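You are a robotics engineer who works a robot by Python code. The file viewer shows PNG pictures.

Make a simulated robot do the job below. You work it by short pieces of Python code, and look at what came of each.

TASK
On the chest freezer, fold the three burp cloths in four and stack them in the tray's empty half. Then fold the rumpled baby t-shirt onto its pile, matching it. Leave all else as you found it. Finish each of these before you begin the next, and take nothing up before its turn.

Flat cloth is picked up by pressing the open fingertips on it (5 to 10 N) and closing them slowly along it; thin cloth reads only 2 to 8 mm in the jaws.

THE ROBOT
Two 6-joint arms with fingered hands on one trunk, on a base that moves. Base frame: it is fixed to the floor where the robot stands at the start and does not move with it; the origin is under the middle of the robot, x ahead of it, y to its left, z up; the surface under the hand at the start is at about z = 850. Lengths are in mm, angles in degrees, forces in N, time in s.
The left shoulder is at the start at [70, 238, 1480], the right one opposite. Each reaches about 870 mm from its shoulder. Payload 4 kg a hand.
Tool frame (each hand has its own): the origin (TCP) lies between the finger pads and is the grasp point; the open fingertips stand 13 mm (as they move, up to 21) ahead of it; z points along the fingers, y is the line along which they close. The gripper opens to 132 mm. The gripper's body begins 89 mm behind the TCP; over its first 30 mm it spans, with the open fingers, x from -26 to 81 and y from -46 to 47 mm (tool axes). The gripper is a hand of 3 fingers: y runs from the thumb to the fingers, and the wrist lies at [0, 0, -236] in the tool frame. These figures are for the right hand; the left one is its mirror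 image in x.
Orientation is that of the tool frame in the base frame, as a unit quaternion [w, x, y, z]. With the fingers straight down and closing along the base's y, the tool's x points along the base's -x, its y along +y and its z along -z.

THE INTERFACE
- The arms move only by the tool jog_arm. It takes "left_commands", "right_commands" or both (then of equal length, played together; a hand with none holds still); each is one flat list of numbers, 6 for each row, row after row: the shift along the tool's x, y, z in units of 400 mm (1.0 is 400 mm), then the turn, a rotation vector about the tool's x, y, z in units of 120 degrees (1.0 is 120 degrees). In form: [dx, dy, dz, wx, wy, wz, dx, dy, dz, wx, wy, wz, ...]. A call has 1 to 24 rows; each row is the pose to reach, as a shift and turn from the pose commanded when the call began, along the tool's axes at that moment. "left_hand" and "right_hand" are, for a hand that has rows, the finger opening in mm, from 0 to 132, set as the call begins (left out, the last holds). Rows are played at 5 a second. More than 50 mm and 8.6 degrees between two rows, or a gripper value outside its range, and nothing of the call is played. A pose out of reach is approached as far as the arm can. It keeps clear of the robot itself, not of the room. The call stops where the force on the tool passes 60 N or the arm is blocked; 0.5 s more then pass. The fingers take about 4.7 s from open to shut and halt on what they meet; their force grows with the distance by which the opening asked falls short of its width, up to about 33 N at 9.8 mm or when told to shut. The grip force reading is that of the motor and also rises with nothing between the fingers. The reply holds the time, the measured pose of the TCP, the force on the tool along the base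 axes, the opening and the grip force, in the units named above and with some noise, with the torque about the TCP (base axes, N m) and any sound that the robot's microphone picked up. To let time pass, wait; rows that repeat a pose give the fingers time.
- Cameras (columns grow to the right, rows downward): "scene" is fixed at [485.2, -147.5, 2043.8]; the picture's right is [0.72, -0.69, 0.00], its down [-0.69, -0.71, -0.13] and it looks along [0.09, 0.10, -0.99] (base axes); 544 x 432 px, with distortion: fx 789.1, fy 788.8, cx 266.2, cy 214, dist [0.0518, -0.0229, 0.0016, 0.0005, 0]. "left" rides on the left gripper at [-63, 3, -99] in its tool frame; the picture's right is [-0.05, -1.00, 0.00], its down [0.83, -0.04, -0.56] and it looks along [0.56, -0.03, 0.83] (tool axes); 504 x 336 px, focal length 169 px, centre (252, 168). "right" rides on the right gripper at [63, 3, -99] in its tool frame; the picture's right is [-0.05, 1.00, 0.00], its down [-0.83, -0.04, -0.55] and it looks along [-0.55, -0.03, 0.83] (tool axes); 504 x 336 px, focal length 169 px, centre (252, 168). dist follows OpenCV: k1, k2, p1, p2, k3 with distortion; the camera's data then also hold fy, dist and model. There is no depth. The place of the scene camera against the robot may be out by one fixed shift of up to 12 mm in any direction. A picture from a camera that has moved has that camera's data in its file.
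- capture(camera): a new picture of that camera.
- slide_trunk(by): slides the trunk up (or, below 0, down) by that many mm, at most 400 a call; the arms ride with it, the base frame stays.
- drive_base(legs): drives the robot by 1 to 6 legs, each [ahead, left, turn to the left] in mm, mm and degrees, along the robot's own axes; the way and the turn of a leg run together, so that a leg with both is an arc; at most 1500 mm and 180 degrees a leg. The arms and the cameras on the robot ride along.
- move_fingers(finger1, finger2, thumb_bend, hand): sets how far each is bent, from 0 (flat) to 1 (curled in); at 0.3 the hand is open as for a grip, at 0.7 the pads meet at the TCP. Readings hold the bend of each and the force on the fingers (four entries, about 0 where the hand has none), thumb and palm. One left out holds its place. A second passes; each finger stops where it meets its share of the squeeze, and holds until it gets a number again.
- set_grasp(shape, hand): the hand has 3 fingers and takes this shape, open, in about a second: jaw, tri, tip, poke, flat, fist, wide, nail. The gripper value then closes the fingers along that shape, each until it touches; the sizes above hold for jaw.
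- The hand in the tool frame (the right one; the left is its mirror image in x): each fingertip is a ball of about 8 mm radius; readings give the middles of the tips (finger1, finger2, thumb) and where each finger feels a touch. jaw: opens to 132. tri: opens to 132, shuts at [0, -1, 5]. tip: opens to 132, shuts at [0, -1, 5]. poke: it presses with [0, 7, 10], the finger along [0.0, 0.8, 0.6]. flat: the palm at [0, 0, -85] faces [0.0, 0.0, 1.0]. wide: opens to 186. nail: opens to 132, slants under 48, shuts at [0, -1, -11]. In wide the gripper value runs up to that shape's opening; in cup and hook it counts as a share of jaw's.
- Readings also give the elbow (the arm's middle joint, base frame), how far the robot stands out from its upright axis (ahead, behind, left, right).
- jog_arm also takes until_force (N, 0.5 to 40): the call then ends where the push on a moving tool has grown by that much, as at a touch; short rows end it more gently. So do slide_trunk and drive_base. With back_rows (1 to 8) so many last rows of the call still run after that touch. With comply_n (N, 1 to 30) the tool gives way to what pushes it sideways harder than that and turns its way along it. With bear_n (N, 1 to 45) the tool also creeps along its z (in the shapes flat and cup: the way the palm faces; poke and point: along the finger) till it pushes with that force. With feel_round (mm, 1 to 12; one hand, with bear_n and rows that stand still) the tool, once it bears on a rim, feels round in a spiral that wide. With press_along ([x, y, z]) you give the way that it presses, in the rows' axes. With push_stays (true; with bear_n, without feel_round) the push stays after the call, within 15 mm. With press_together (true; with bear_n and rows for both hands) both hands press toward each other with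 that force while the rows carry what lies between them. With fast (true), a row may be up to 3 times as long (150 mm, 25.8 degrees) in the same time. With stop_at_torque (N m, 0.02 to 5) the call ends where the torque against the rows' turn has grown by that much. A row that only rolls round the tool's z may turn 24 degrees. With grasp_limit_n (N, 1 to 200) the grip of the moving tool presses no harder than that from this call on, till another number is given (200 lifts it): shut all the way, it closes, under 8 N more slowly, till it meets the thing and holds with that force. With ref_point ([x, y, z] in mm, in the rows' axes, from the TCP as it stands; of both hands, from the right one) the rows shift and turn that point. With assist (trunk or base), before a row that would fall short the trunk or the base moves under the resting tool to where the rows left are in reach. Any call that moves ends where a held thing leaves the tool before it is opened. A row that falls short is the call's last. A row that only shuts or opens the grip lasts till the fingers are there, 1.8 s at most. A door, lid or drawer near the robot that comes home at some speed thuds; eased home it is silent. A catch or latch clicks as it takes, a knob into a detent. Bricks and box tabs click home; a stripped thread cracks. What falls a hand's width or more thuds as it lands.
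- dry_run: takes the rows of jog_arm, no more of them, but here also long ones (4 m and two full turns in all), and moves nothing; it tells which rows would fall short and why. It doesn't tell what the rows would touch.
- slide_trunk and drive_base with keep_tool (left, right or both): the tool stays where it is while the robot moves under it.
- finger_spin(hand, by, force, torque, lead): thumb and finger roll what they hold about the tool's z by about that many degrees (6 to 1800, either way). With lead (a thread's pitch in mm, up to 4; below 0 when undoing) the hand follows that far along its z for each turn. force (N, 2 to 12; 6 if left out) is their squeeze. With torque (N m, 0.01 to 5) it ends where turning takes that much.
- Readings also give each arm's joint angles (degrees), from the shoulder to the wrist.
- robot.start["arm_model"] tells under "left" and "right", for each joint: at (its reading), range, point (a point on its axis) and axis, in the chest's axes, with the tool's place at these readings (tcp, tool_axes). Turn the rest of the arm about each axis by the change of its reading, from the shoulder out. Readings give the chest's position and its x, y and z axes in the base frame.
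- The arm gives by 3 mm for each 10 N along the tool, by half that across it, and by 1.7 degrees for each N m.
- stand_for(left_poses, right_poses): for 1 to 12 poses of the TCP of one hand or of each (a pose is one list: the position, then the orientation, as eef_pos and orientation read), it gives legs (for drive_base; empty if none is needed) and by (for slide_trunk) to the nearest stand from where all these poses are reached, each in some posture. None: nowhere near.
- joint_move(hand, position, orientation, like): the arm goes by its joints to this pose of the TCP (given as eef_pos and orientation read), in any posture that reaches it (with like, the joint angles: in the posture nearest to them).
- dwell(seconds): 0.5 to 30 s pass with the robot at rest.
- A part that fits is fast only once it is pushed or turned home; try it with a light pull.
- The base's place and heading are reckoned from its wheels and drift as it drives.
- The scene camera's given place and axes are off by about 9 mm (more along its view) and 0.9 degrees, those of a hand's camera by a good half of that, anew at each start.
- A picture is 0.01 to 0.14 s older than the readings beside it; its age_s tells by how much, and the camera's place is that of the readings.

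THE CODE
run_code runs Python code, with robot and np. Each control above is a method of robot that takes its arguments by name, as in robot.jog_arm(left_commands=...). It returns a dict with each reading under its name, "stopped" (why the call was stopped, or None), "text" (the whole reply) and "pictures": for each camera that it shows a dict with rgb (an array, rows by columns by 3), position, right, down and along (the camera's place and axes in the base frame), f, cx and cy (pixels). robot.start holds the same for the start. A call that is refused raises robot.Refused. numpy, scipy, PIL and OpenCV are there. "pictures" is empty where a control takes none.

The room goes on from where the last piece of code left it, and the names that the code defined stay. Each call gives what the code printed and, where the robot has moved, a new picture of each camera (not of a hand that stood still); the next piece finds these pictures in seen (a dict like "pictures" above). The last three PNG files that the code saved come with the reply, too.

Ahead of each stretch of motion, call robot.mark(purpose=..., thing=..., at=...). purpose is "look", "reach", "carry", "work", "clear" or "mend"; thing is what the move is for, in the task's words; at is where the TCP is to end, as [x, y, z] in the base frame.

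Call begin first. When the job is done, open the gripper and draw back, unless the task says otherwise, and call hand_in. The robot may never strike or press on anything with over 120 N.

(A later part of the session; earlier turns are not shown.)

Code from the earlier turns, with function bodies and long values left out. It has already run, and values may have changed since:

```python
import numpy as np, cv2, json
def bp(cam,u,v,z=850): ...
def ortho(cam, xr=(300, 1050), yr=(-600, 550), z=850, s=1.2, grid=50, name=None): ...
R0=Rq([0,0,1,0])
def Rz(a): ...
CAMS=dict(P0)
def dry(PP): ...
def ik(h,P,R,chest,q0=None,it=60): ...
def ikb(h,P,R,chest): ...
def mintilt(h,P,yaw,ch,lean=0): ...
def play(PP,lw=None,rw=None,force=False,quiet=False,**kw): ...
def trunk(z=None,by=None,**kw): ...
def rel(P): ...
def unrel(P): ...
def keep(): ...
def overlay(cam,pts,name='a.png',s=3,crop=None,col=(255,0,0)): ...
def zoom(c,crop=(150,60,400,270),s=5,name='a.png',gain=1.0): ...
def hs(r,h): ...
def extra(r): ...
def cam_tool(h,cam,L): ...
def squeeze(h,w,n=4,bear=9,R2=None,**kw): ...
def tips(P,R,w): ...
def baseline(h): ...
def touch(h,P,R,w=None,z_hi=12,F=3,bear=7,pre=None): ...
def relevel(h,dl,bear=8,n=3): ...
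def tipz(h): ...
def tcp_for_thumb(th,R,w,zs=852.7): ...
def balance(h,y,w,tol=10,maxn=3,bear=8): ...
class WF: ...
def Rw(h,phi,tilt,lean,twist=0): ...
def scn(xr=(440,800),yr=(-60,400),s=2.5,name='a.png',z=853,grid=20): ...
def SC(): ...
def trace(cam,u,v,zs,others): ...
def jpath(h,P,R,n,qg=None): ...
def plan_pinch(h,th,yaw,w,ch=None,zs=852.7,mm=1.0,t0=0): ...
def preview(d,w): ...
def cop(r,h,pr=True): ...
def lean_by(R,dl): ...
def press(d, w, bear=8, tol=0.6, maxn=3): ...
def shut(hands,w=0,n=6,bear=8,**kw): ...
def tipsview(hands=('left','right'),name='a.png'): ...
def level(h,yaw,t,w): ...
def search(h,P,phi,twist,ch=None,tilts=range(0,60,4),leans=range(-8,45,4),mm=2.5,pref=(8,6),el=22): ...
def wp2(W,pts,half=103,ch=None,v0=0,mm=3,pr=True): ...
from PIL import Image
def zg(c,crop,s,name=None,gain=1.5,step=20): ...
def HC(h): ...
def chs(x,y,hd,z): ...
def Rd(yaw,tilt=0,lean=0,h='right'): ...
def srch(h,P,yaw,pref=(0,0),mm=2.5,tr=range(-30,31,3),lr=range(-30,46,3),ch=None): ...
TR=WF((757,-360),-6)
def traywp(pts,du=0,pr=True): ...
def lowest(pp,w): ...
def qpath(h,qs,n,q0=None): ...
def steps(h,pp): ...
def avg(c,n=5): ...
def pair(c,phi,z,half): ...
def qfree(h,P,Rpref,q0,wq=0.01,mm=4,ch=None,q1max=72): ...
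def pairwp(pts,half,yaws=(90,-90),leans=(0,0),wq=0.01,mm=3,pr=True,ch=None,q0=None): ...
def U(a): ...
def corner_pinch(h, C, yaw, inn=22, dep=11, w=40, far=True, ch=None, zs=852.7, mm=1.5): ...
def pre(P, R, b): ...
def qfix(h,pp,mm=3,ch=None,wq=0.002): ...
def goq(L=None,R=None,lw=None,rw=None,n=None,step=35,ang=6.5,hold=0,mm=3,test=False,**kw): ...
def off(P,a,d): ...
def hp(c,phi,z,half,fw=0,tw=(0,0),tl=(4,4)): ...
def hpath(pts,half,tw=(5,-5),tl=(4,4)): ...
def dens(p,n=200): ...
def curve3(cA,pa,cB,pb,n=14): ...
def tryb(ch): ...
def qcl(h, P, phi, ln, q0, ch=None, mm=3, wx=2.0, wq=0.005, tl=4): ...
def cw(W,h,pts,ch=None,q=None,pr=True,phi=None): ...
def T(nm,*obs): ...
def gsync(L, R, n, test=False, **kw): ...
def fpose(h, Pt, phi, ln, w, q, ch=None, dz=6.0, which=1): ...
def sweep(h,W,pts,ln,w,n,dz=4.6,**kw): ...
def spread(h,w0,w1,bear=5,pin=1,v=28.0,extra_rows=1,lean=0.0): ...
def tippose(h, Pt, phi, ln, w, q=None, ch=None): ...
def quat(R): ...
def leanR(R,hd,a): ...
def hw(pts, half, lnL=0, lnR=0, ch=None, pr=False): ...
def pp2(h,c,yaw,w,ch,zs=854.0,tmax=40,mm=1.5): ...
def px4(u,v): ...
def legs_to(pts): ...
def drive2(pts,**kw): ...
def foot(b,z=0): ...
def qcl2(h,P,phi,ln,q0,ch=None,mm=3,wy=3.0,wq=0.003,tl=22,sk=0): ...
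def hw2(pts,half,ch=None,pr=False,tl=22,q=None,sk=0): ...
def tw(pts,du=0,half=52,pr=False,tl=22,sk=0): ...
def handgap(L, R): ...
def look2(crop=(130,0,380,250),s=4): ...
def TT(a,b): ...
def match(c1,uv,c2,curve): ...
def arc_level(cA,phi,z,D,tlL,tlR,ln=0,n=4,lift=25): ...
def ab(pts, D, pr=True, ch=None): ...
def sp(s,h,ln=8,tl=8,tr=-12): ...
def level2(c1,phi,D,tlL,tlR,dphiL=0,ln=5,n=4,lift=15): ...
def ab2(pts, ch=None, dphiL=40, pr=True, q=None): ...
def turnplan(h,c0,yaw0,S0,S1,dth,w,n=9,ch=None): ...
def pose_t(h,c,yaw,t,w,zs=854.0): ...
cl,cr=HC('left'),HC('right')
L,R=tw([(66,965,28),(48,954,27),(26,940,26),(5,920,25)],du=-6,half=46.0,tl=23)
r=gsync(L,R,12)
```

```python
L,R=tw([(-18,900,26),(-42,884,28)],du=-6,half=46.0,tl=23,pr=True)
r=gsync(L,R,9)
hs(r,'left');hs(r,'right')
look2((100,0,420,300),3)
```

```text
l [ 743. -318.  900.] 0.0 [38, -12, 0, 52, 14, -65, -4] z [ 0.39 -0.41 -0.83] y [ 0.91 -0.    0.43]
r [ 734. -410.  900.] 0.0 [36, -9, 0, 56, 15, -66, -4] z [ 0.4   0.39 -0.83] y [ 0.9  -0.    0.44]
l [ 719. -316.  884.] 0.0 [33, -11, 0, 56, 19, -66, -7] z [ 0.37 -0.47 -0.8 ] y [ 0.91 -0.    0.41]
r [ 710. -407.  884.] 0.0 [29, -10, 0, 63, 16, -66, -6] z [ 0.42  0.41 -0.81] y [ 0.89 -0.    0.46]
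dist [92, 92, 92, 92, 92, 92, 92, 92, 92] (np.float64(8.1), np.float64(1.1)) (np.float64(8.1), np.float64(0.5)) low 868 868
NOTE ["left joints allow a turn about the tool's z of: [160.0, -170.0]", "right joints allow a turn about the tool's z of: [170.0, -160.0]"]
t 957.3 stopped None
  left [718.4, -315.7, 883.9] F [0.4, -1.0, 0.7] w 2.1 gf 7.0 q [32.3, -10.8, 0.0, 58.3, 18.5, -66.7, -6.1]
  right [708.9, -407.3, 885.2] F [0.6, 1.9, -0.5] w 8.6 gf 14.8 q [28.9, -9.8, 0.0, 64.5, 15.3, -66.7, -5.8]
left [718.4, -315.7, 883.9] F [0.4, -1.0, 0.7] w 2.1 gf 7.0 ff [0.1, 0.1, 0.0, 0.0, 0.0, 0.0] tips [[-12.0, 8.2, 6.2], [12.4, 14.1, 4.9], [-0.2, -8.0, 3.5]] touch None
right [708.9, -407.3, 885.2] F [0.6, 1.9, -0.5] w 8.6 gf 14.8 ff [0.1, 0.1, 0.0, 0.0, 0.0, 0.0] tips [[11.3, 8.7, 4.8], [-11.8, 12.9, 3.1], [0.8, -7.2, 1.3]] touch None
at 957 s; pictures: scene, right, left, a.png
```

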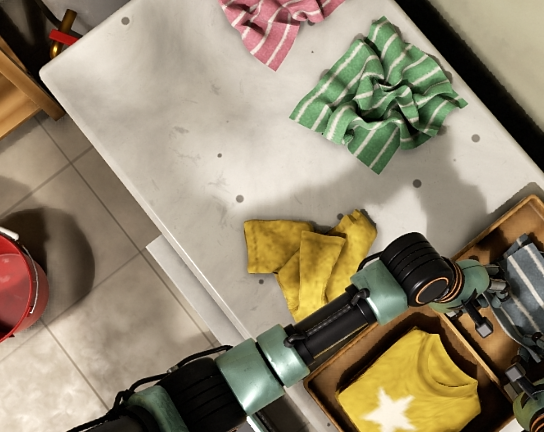

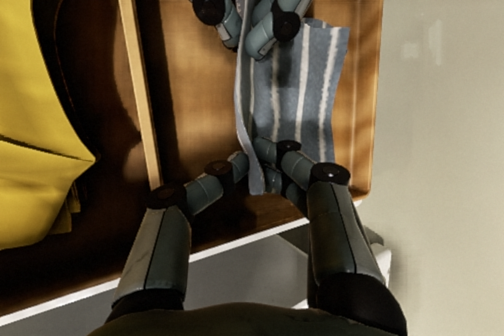

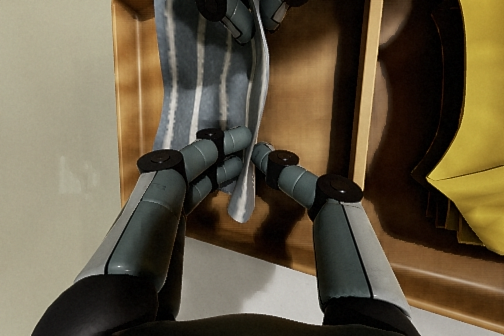

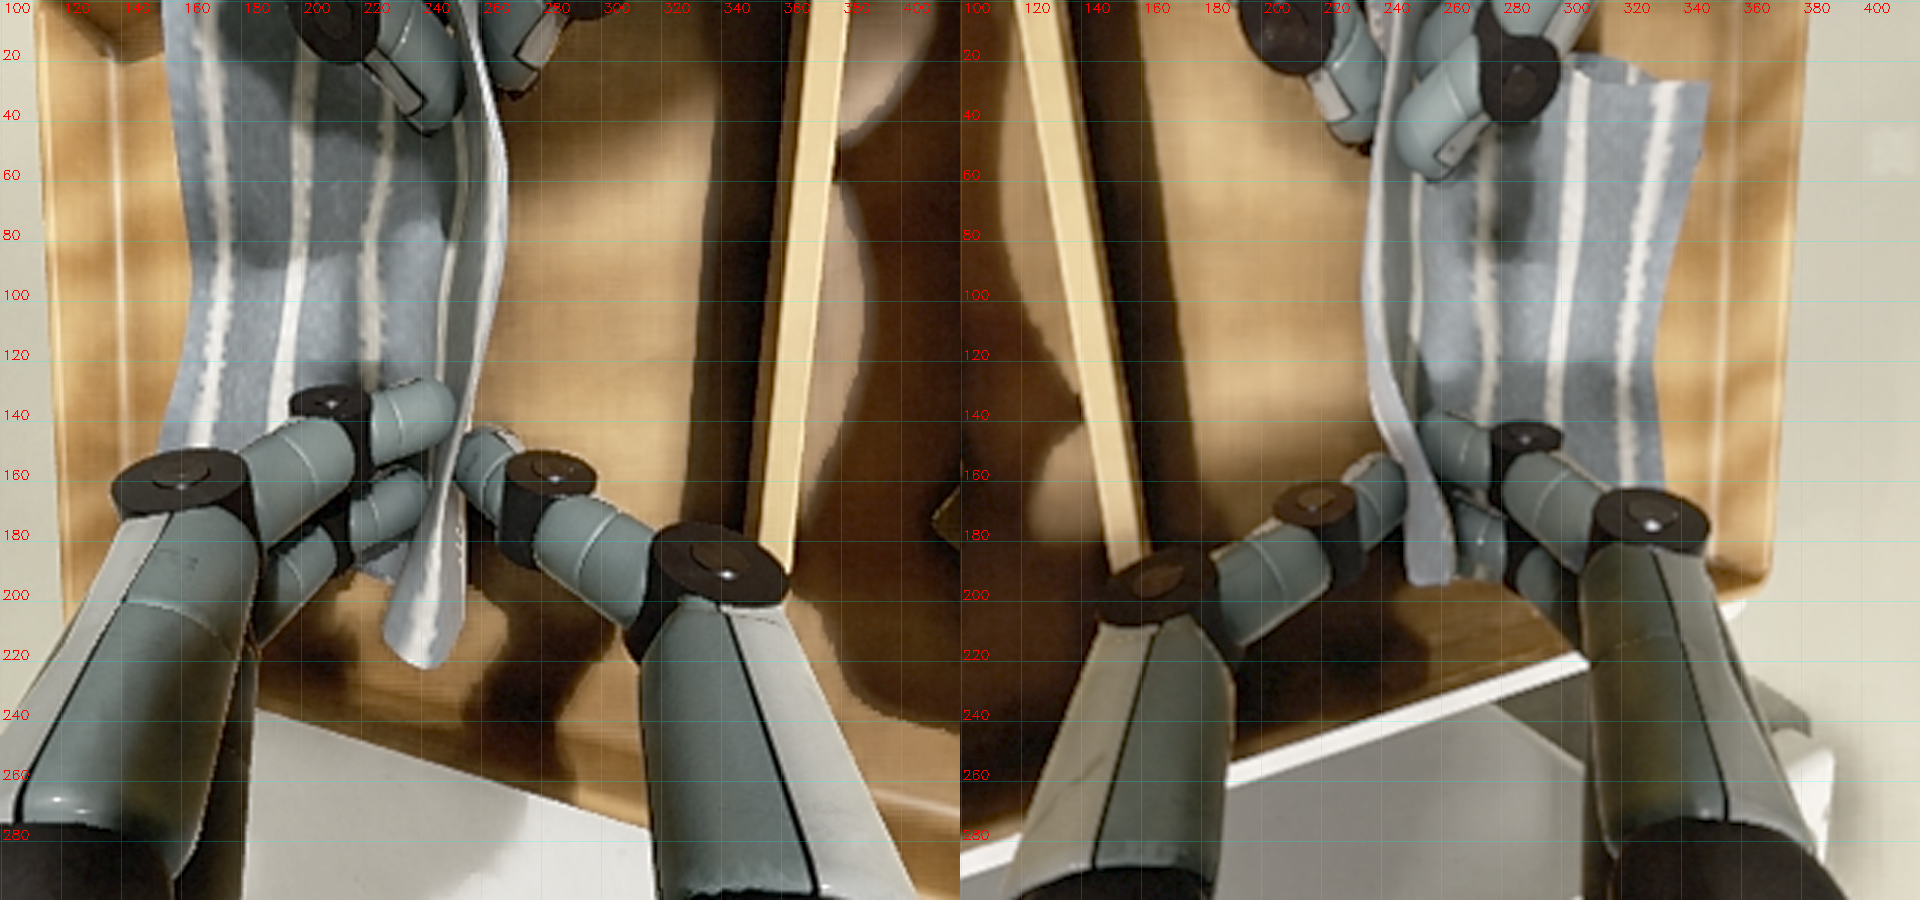

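```python
cl,cr=HC('left'),HC('right')
for nm,c,pts in [('L',cl,[(154,0),(159,50),(163,95),(152,148)]),('R',cr,[(349,27),(346,52),(333,110),(334,160),(305,18),(260,192)])]:
    for uv in pts:
        print(nm,uv,TR.inv(bp(c,*uv,862)).round())
avg('scene',3)
Image.fromarray(CAMS['scene']['rgb'][190:400,420:544]).resize((124*6,210*6),Image.LANCZOS).save('b.png')
```

```text
L (154, 0) [  82. -110.  862.]
L (159, 50) [ 76. -61. 862.]
L (163, 95) [ 71. -17. 862.]
L (152, 148) [ 89.  39. 862.]
R (349, 27) [ 86.  72. 862.]
R (346, 52) [ 83.  49. 862.]
R (333, 110) [ 67.  -9. 862.]
R (334, 160) [ 71. -62. 862.]
R (305, 18) [ 27.  67. 862.]
R (260, 192) [-24. -82. 862.]
at 957 s; pictures: b.png
```

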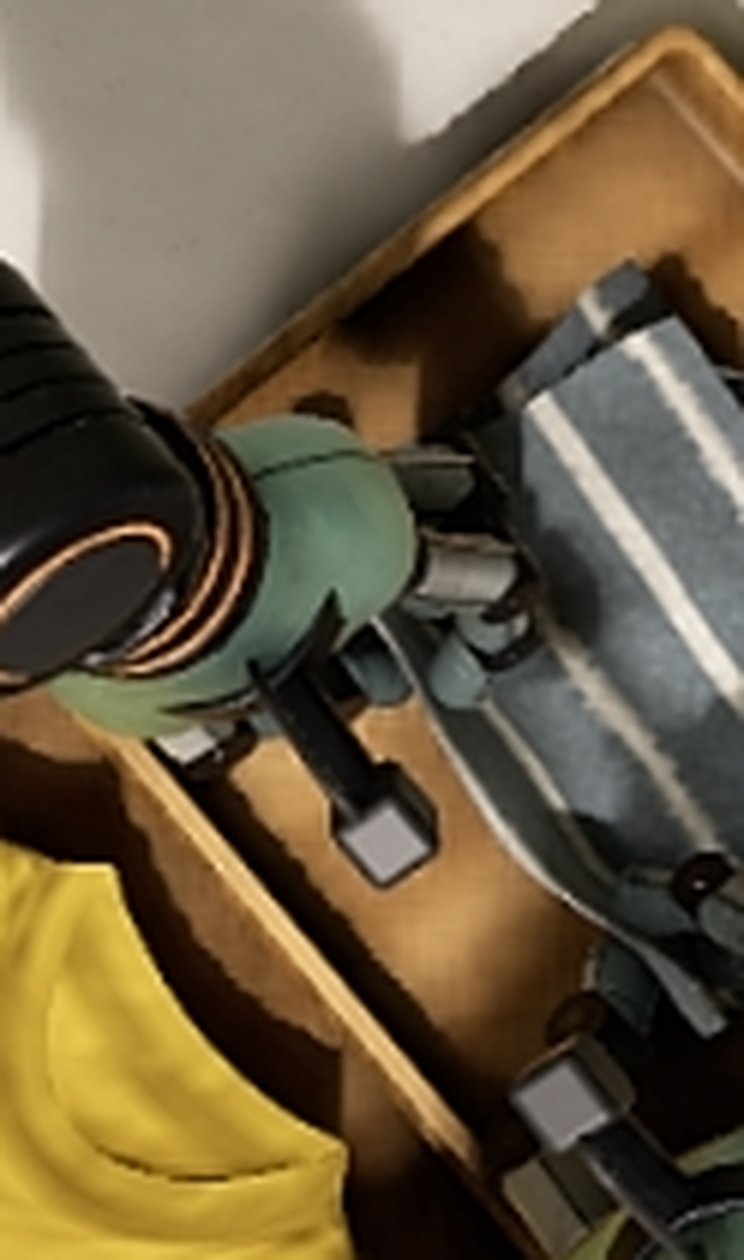

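```python
robot.mark(purpose='clear',thing='blue burp cloth',at=[float(x) for x in TR.p(-60,-6,990)])
L,R=tw([(-50,884,27),(-60,886,24)],du=-6,half=46.0,tl=24,pr=True)
r=gsync(L,R,7,lw=34,rw=34)
hs(r,'left');hs(r,'right')
look2((100,0,420,300),3)
```

```text
l [ 711. -315.  884.] 0.0 [32, -10, 0, 58, 20, -67, -7] z [ 0.35 -0.48 -0.8 ] y [ 0.92 -0.    0.4 ]
r [ 702. -406.  884.] 0.0 [28, -9, 0, 64, 17, -67, -6] z [ 0.41  0.42 -0.81] y [0.89 0.   0.45]
l [ 702. -314.  886.] 0.0 [32, -10, 0, 59, 20, -71, -5] z [ 0.3  -0.48 -0.82] y [ 0.94 -0.    0.35]
r [ 692. -405.  886.] 0.0 [28, -9, 0, 66, 16, -71, -4] z [ 0.36  0.42 -0.83] y [0.92 0.   0.4 ]
dist [92, 92, 92, 92, 92, 92, 92] (np.float64(3.0), np.float64(1.0)) (np.float64(3.0), np.float64(0.9)) low 868 868
NOTE ["left joints allow a turn about the tool's z of: [160.0, -170.0]", "right joints allow a turn about the tool's z of: [170.0, -160.0]"]
t 959.1 stopped None
  left [702.2, -313.6, 885.4] F [0.5, 0.0, 0.5] w 33.4 gf 0.0 q [31.3, -10.4, 0.0, 60.8, 19.8, -71.7, -4.7]
  right [693.1, -406.2, 886.6] F [4.0, -0.1, 2.4] w 32.9 gf 0.2 q [27.9, -9.6, 0.0, 67.1, 16.1, -71.5, -4.3]
left [702.2, -313.6, 885.4] F [0.5, 0.0, 0.5] w 33.4 gf 0.0 ff [0.0, 0.1, 0.0, 0.0, 0.1, 0.0] tips [[-11.9, 25.3, 4.7], [11.9, 25.1, 5.5], [0.0, -25.8, 3.9]] touch None
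right [693.1, -406.2, 886.6] F [4.0, -0.1, 2.4] w 32.9 gf 0.2 ff [0.0, 0.0, 0.0, 0.0, 4.4, 0.1] tips [[11.8, 24.9, 5.3], [-12.6, 24.6, 4.7], [0.2, -25.3, 4.0]] touch [None, None, [-2.3, -43.8, -11.7]]
at 959 s; pictures: scene, right, left, a.png
```

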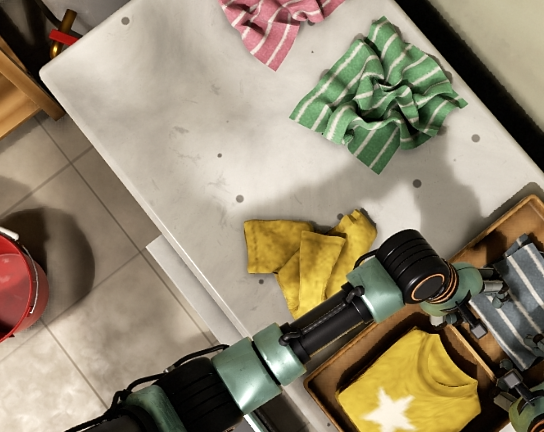

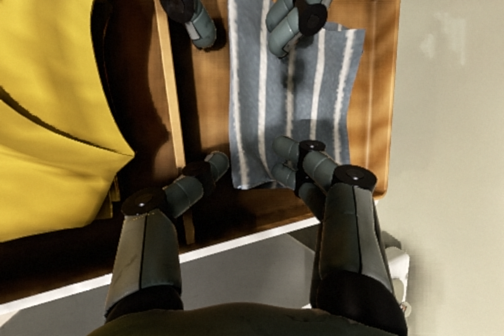

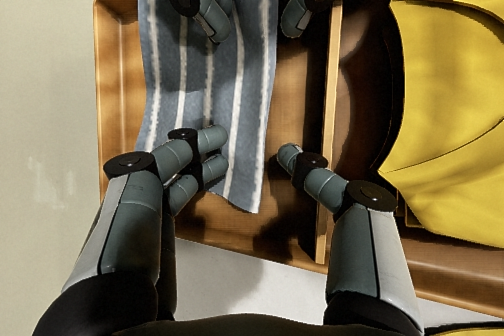

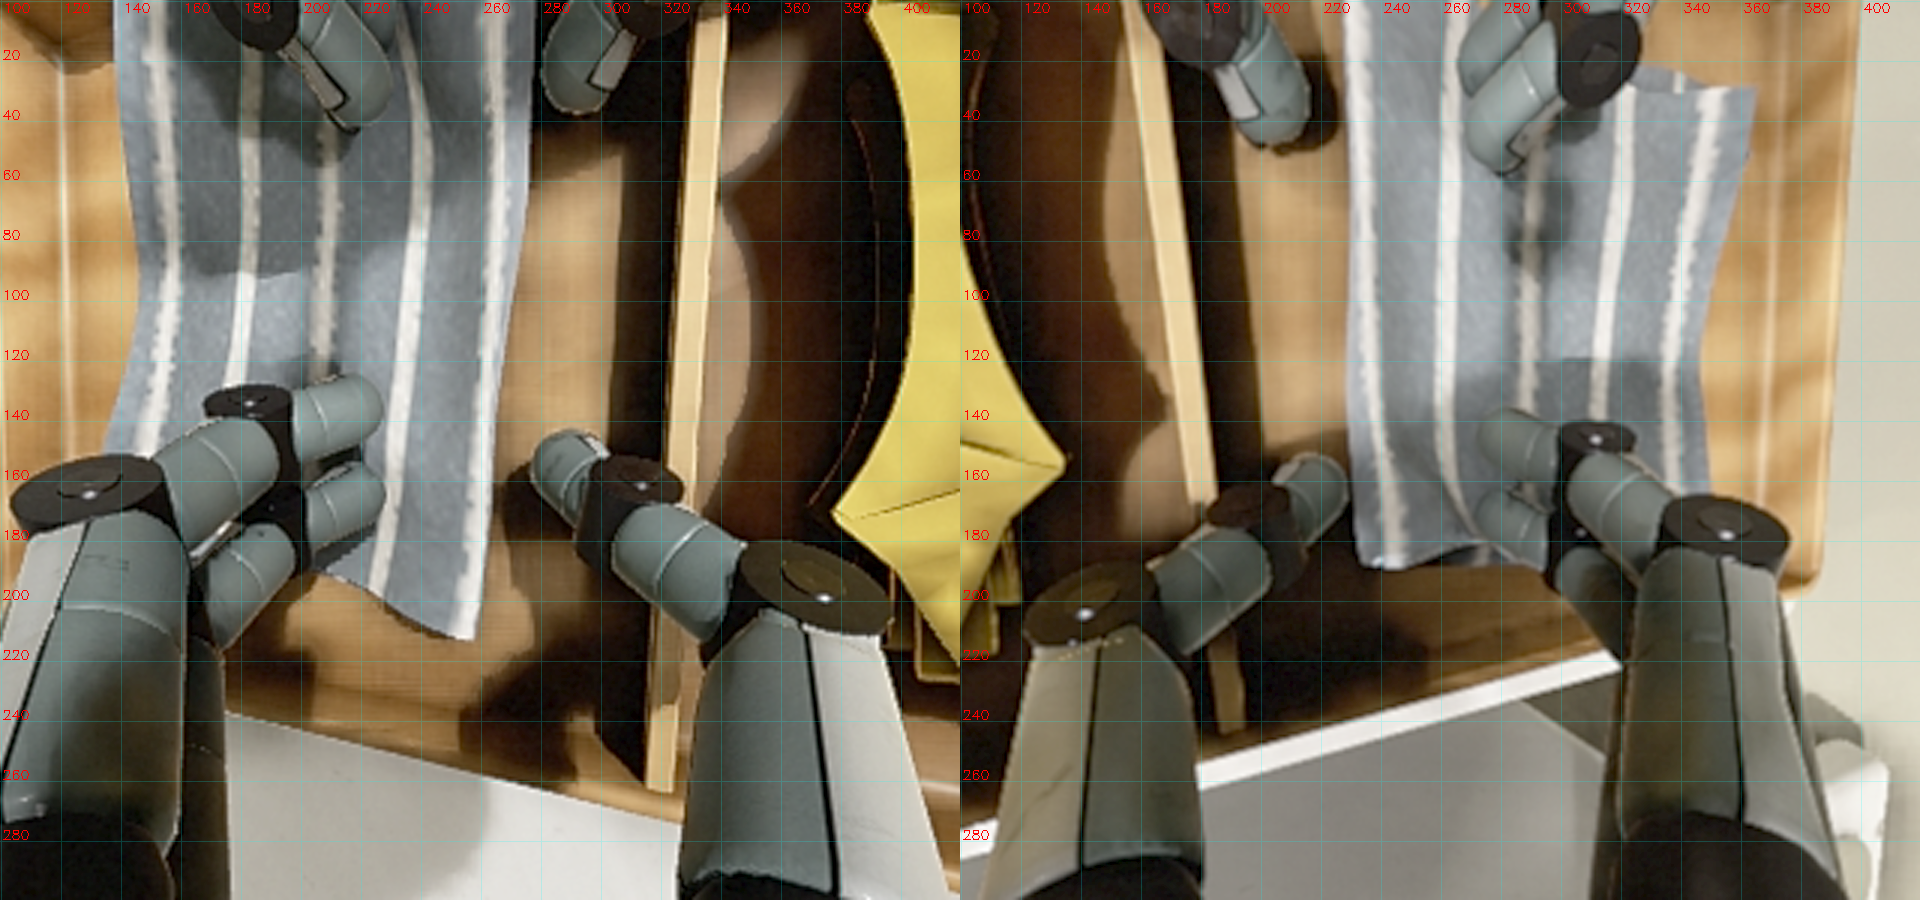

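```python
L1,R1=tw([(-56,900,22),(-50,950,18)],du=-6,half=47.0,tl=24)
L2,R2=tw([(-50,1020,10)],du=-2,half=90.0,tl=18)
r=gsync(L1+L2,R1+R2,10)
hs(r,'left');hs(r,'right')
look2((100,0,420,300),3)
avg('scene',3)
Image.fromarray(CAMS['scene']['rgb'][190:400,420:544]).resize((124*6,210*6),Image.LANCZOS).save('b.png')
```

```text
dist [94, 94, 94, 94, 96, 106, 124, 145, 164, 180] (np.float64(17.8), np.float64(2.2)) (np.float64(18.0), np.float64(2.2)) low 880 880
NOTE ["left joints allow a turn about the tool's z of: [180.0, -160.0]", "right joints allow a turn about the tool's z of: [160.0, -180.0]"]
t 962.0 stopped None
  left [716.5, -267.7, 1020.3] F [0.6, 0.0, 0.0] w 33.4 gf 0.0 q [45.4, -10.3, 0.0, 66.9, 9.9, -100.7, 7.7]
  right [697.7, -446.1, 1018.5] F [0.3, 0.6, -0.8] w 34.8 gf 0.0 q [44.8, -8.0, 0.0, 67.9, 11.7, -101.5, 7.0]
left [716.5, -267.7, 1020.3] F [0.6, 0.0, 0.0] w 33.4 gf 0.0 ff [0.0, 0.0, 0.0, 0.1, 0.1, 0.0] tips [[-11.9, 25.3, 4.7], [11.9, 25.1, 5.5], [0.0, -25.8, 3.9]] touch None
right [697.7, -446.1, 1018.5] F [0.3, 0.6, -0.8] w 34.8 gf 0.0 ff [0.0, 0.0, 0.0, 0.0, 0.0, 0.0] tips [[11.8, 24.9, 5.3], [-12.6, 24.6, 4.7], [-0.3, -27.3, 3.1]] touch None
at 962 s; pictures: scene, right, left, a.png, b.png
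```

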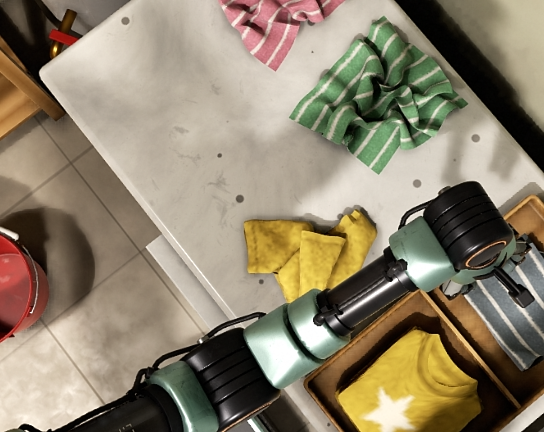

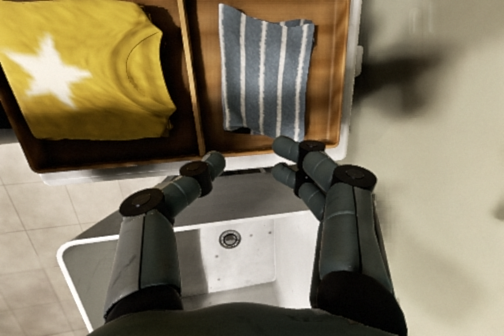

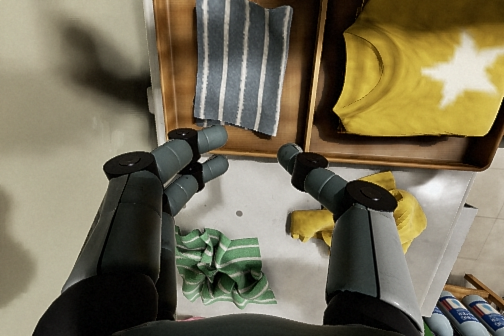

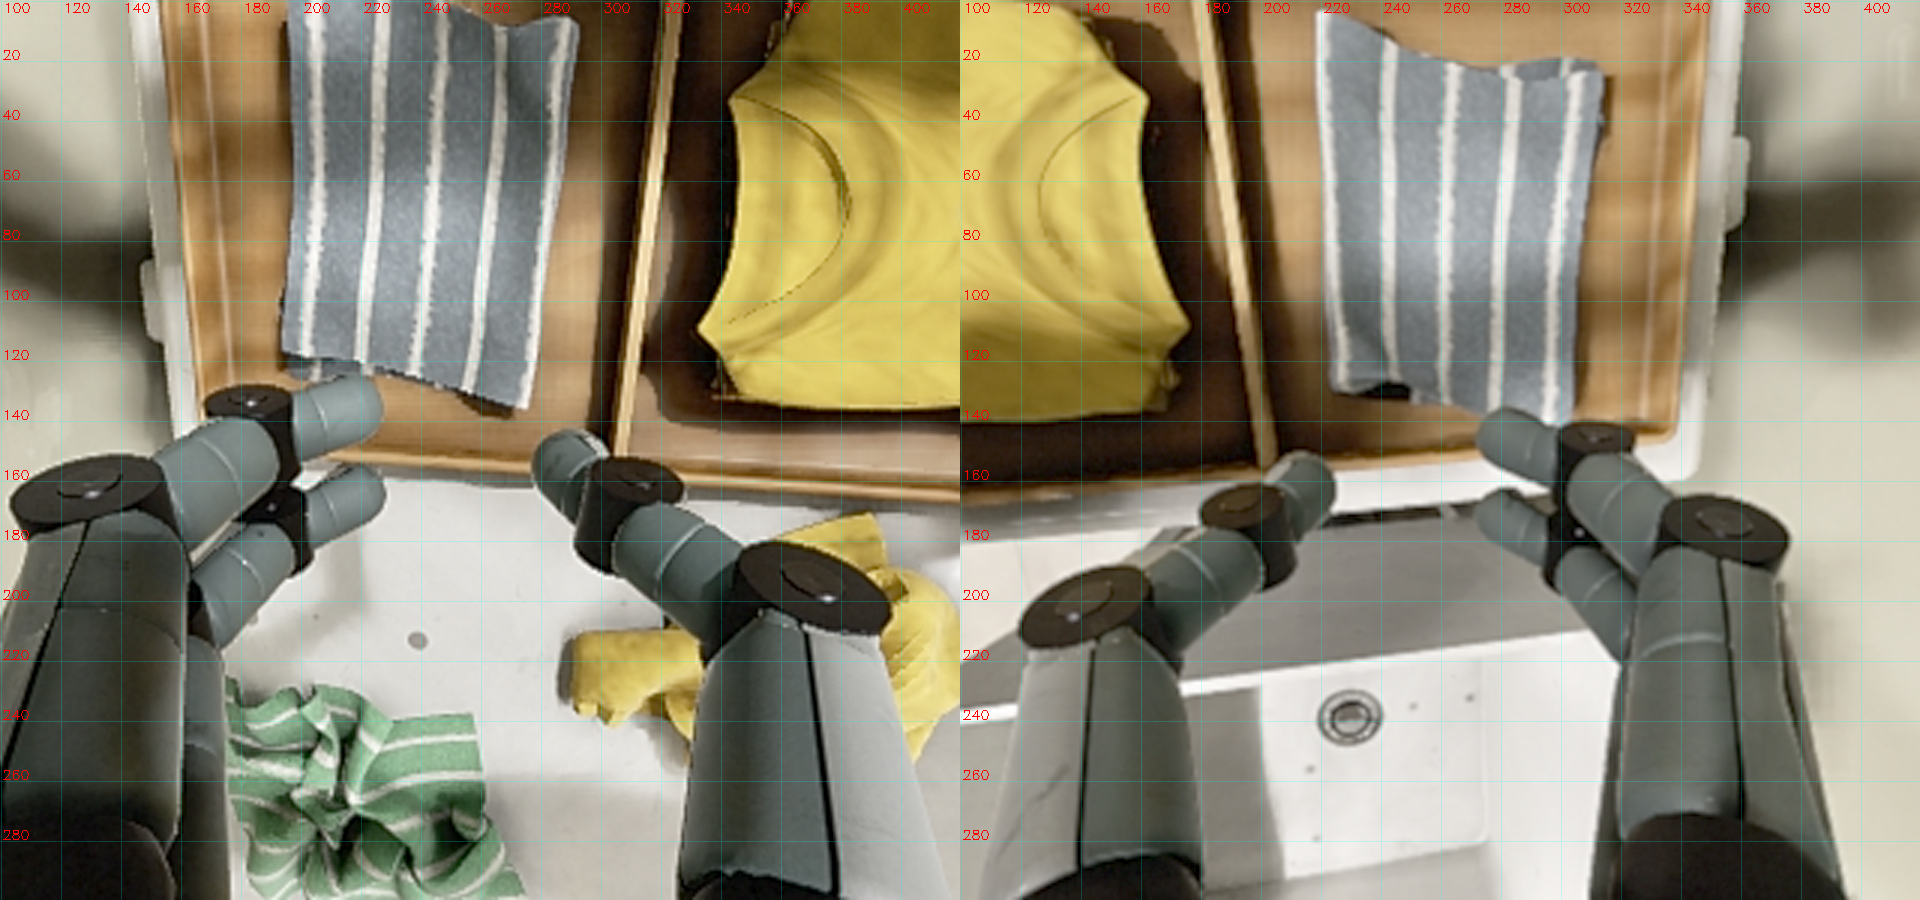

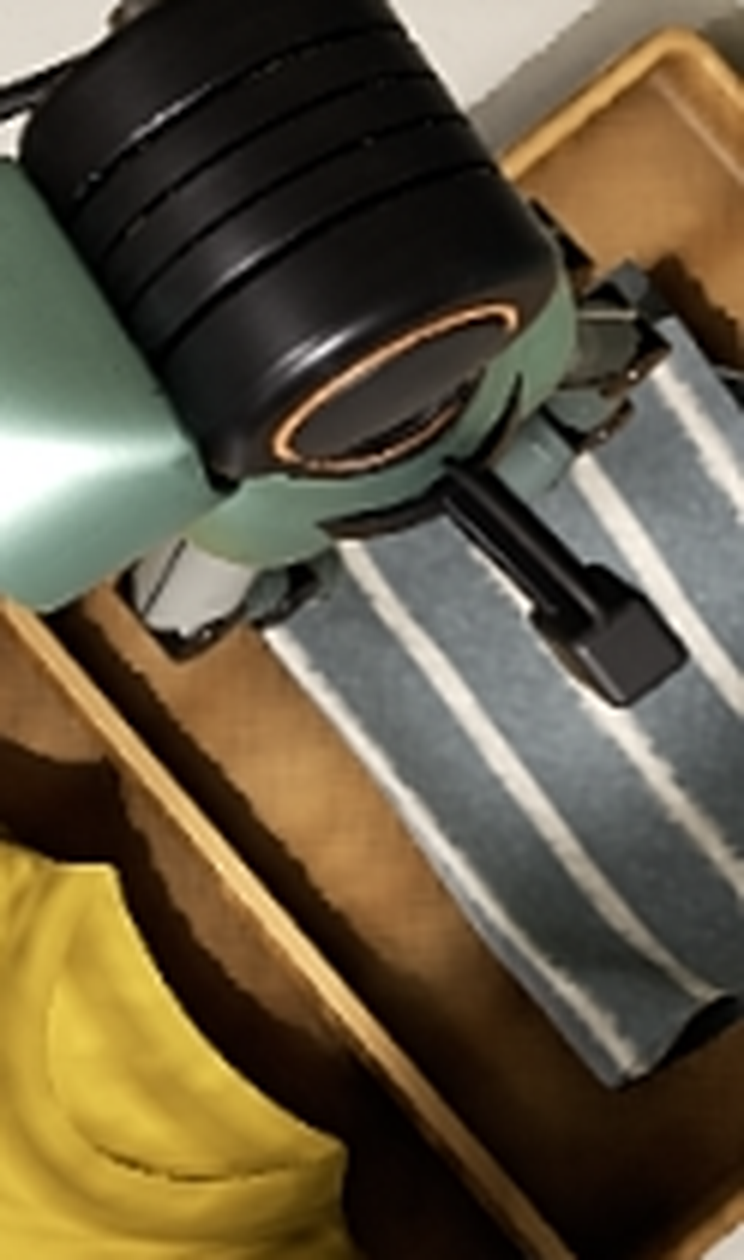

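```python
for nm,a,b in [('near-left corner',(275,136),(219,4)),('far-left top',(194,117),(314,23)),('far-left low',(196,127),(309,19)),('near-right',(291,7),(223,129)),('s2 left end',(218,121),(284,26)),('s3 left',(238,125),(263,23)),('s4 right',(266,9),(243,128))]:
    print(nm,TT(a,b))
cl,cr=HC('left'),HC('right')
a=ortho(cl,xr=(640,880),yr=(-480,-240),s=3.5,grid=20,name='a.png',z=868)
b=ortho(cr,xr=(640,880),yr=(-480,-240),s=3.5,grid=20,name='b.png',z=868)
Image.fromarray(np.hstack([np.array(Image.open('a.png')),np.array(Image.open('b.png'))])).save('a.png')
```

```text
near-left corner (array([-59.,  89., 854.]), array([0.5, 0.5]))
far-left top (array([ 72.,  66., 866.]), array([1.2, 1.2]))
far-left low (array([ 80.,  83., 841.]), array([3.7, 3.7]))
near-right (array([-67., -72., 879.]), array([0.3, 0.3]))
s2 left end (array([ 37.,  70., 846.]), array([2.8, 2.8]))
s3 left (array([  5.,  76., 841.]), array([1., 1.]))
s4 right (array([-37., -72., 876.]), array([1.2, 1.2]))
at 962 s; pictures: b.png, a.png
```

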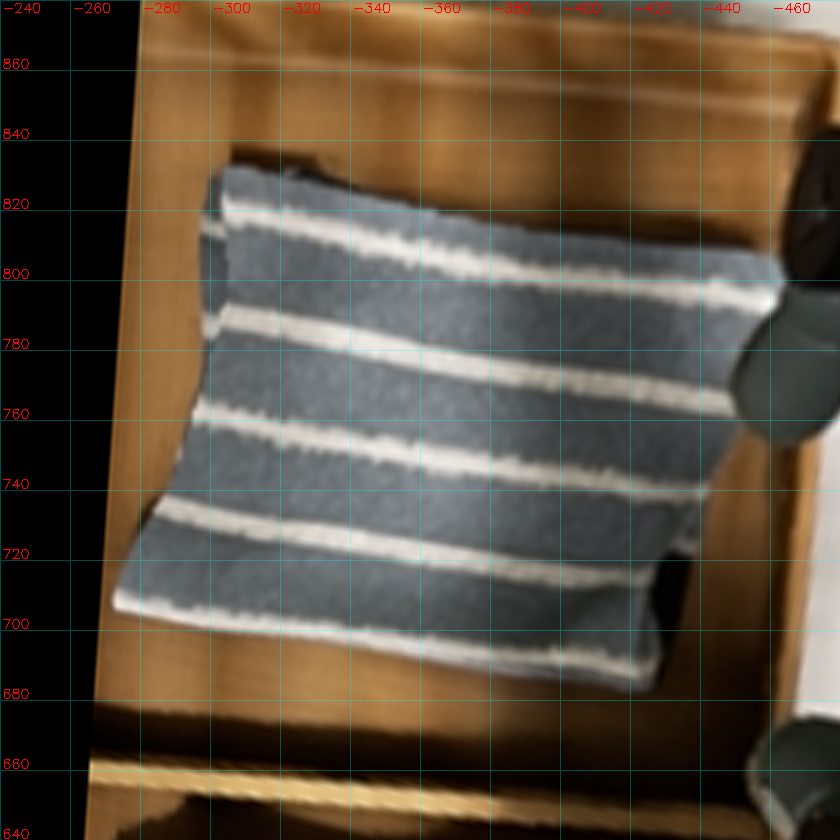

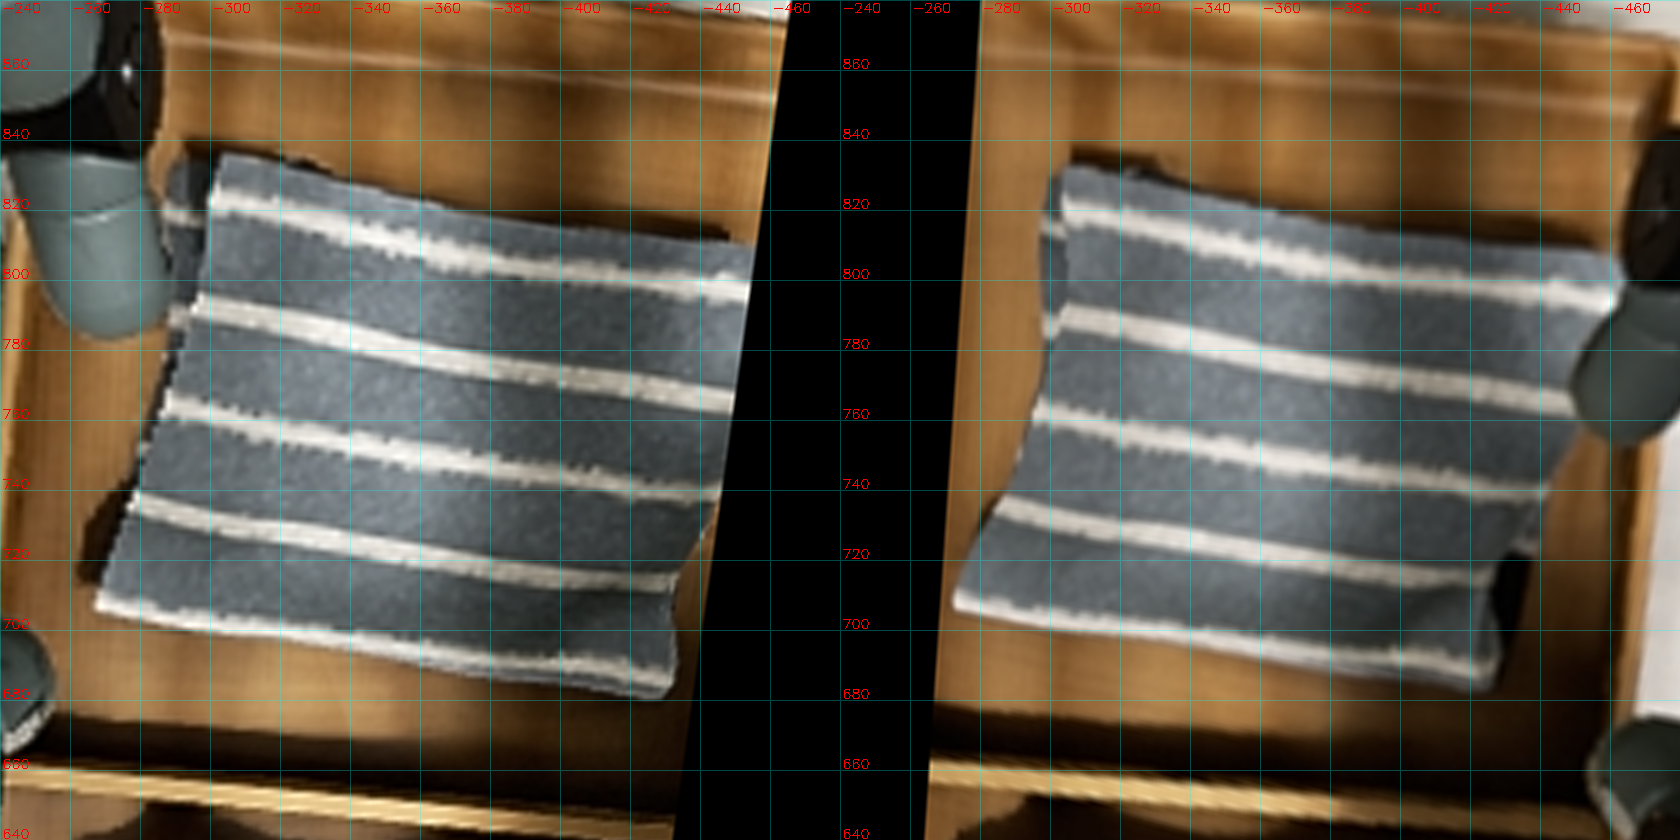

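```python
print(R0)
scn(xr=(660,980),yr=(-140,400),s=3,name='a.png')
```

```text
[[-1.  0.  0.]
 [ 0.  1.  0.]
 [ 0.  0. -1.]]
at 962 s; pictures: a.png
```

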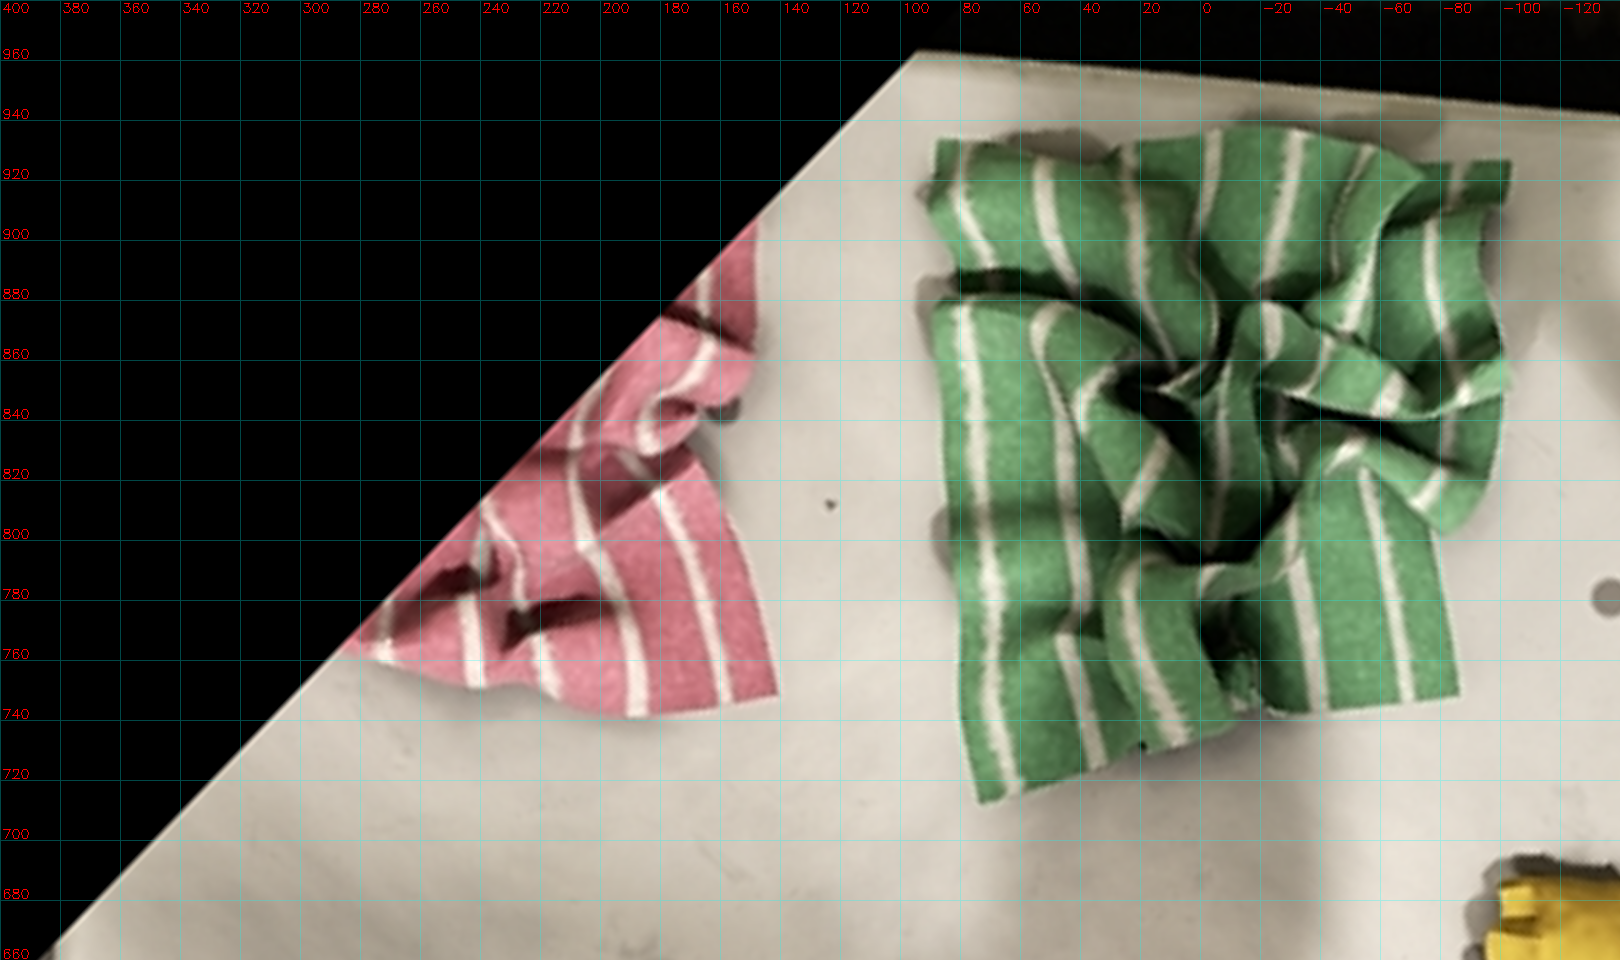

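```python
robot.mark(purpose='reach',thing='pink burp cloth',at=[690.,220.,1020.])
r=drive2([(75,-180,10),(95,-80,27)])
avg('left',4);avg('right',4);avg('scene',3)
A=ortho(HC('left'),xr=(680,1000),yr=(80,420),s=2.8,grid=20,z=856)
B=ortho(HC('right'),xr=(680,1000),yr=(80,420),s=2.8,grid=20,z=856)
g=lambda im,k:(255*(im/255.)**(1/k)).astype(np.uint8)
Image.fromarray(np.hstack([g(A,1.5),g(B,1.5)])).save('a.png')
```

```text
t 965.0 stopped None
  left [648.3, 289.6, 1019.9] F [0.5, 0.0, 0.5] w 33.4 gf 0.0 q [45.3, -10.3, 0.0, 66.9, 9.9, -100.6, 7.7]
  right [728.6, 129.5, 1018.1] F [0.0, 0.7, -0.5] w 34.8 gf 0.0 q [44.8, -8.0, 0.0, 67.9, 11.7, -101.4, 7.0]
[97.0, -78.4, 26.9] [100.8, -78.3, 1350.7] []
at 965 s; pictures: scene, right, left, a.png
```

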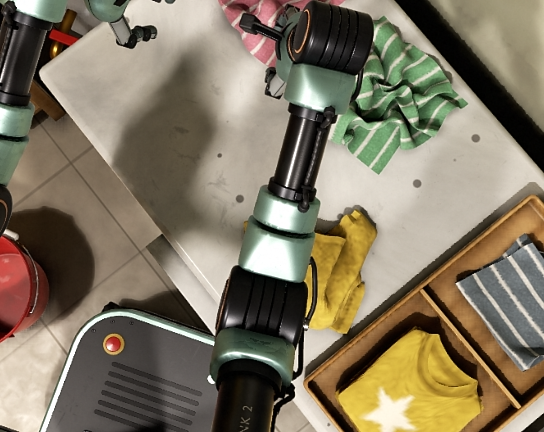

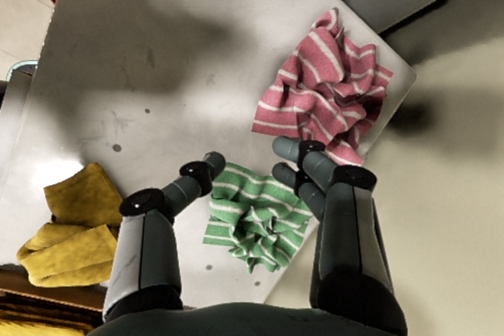

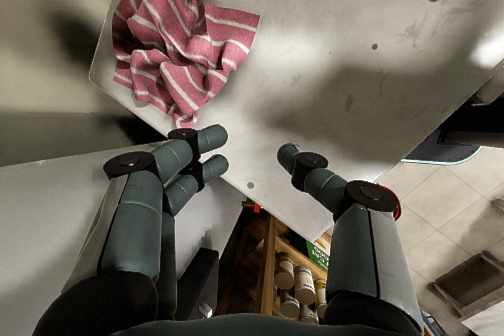

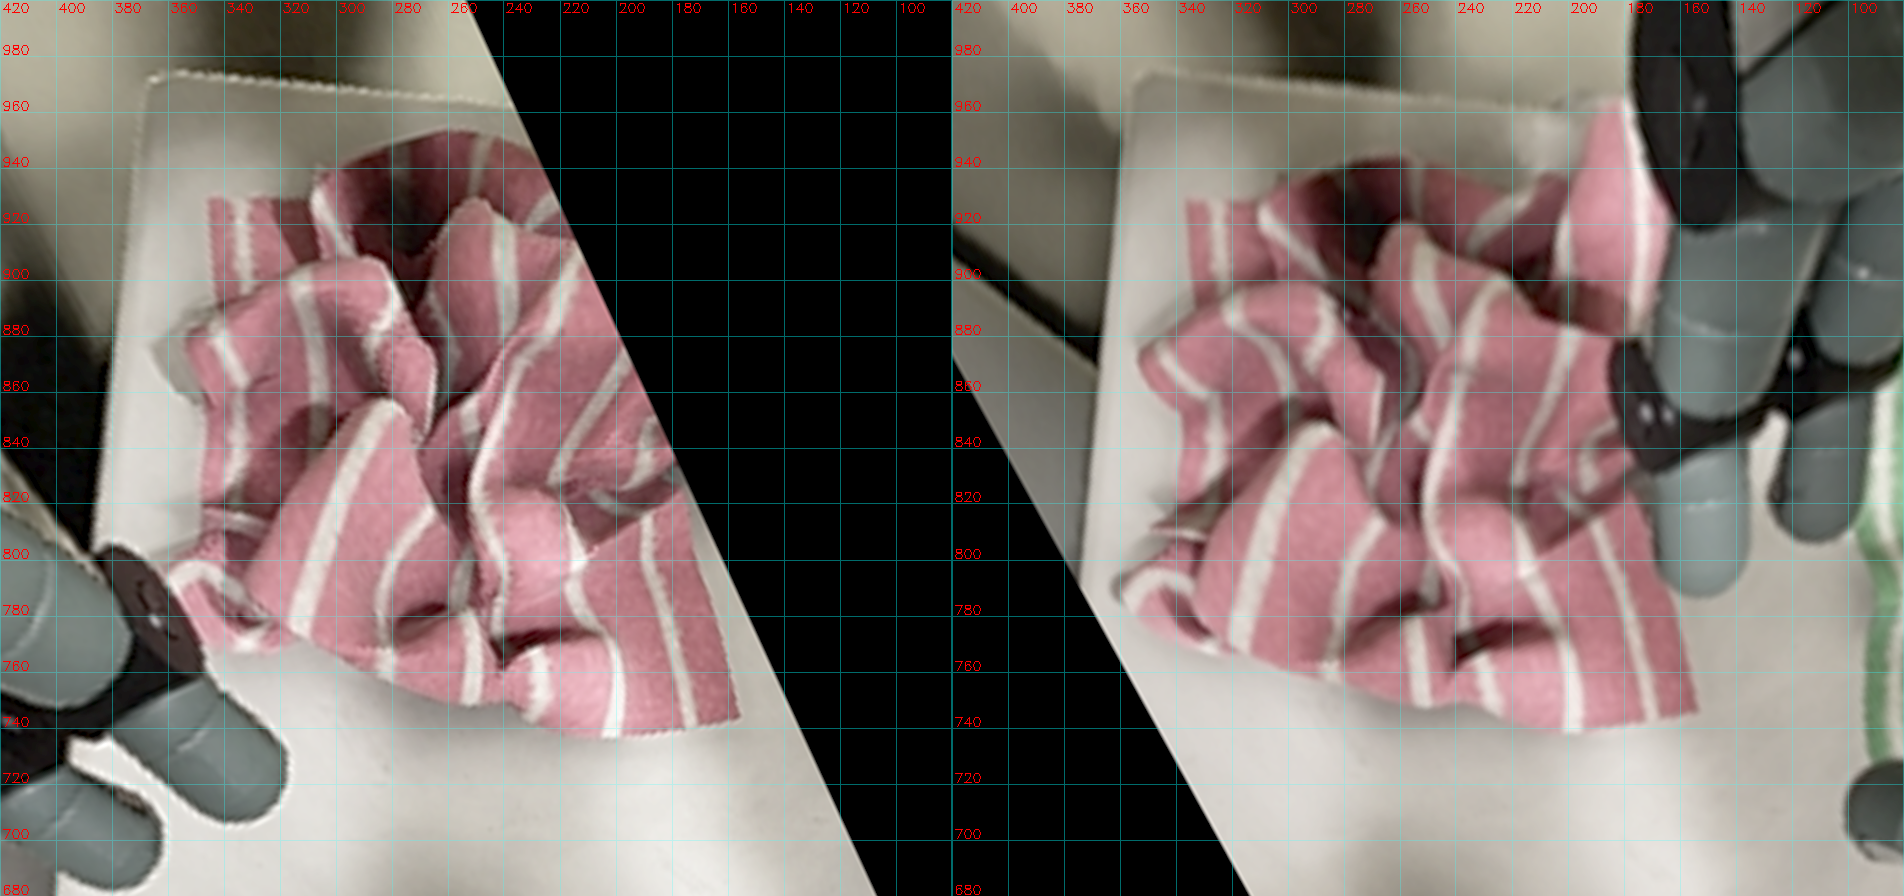

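```python
avg('left',8);avg('right',8)
A=zg(CAMS['left'],(105,0,265,140),6,None,1.6,10); B=zg(CAMS['right'],(245,0,405,140),6,None,1.5,10)
Image.fromarray(np.hstack([A,B])).save('a.png')
```

```text
at 965 s; pictures: a.png
```

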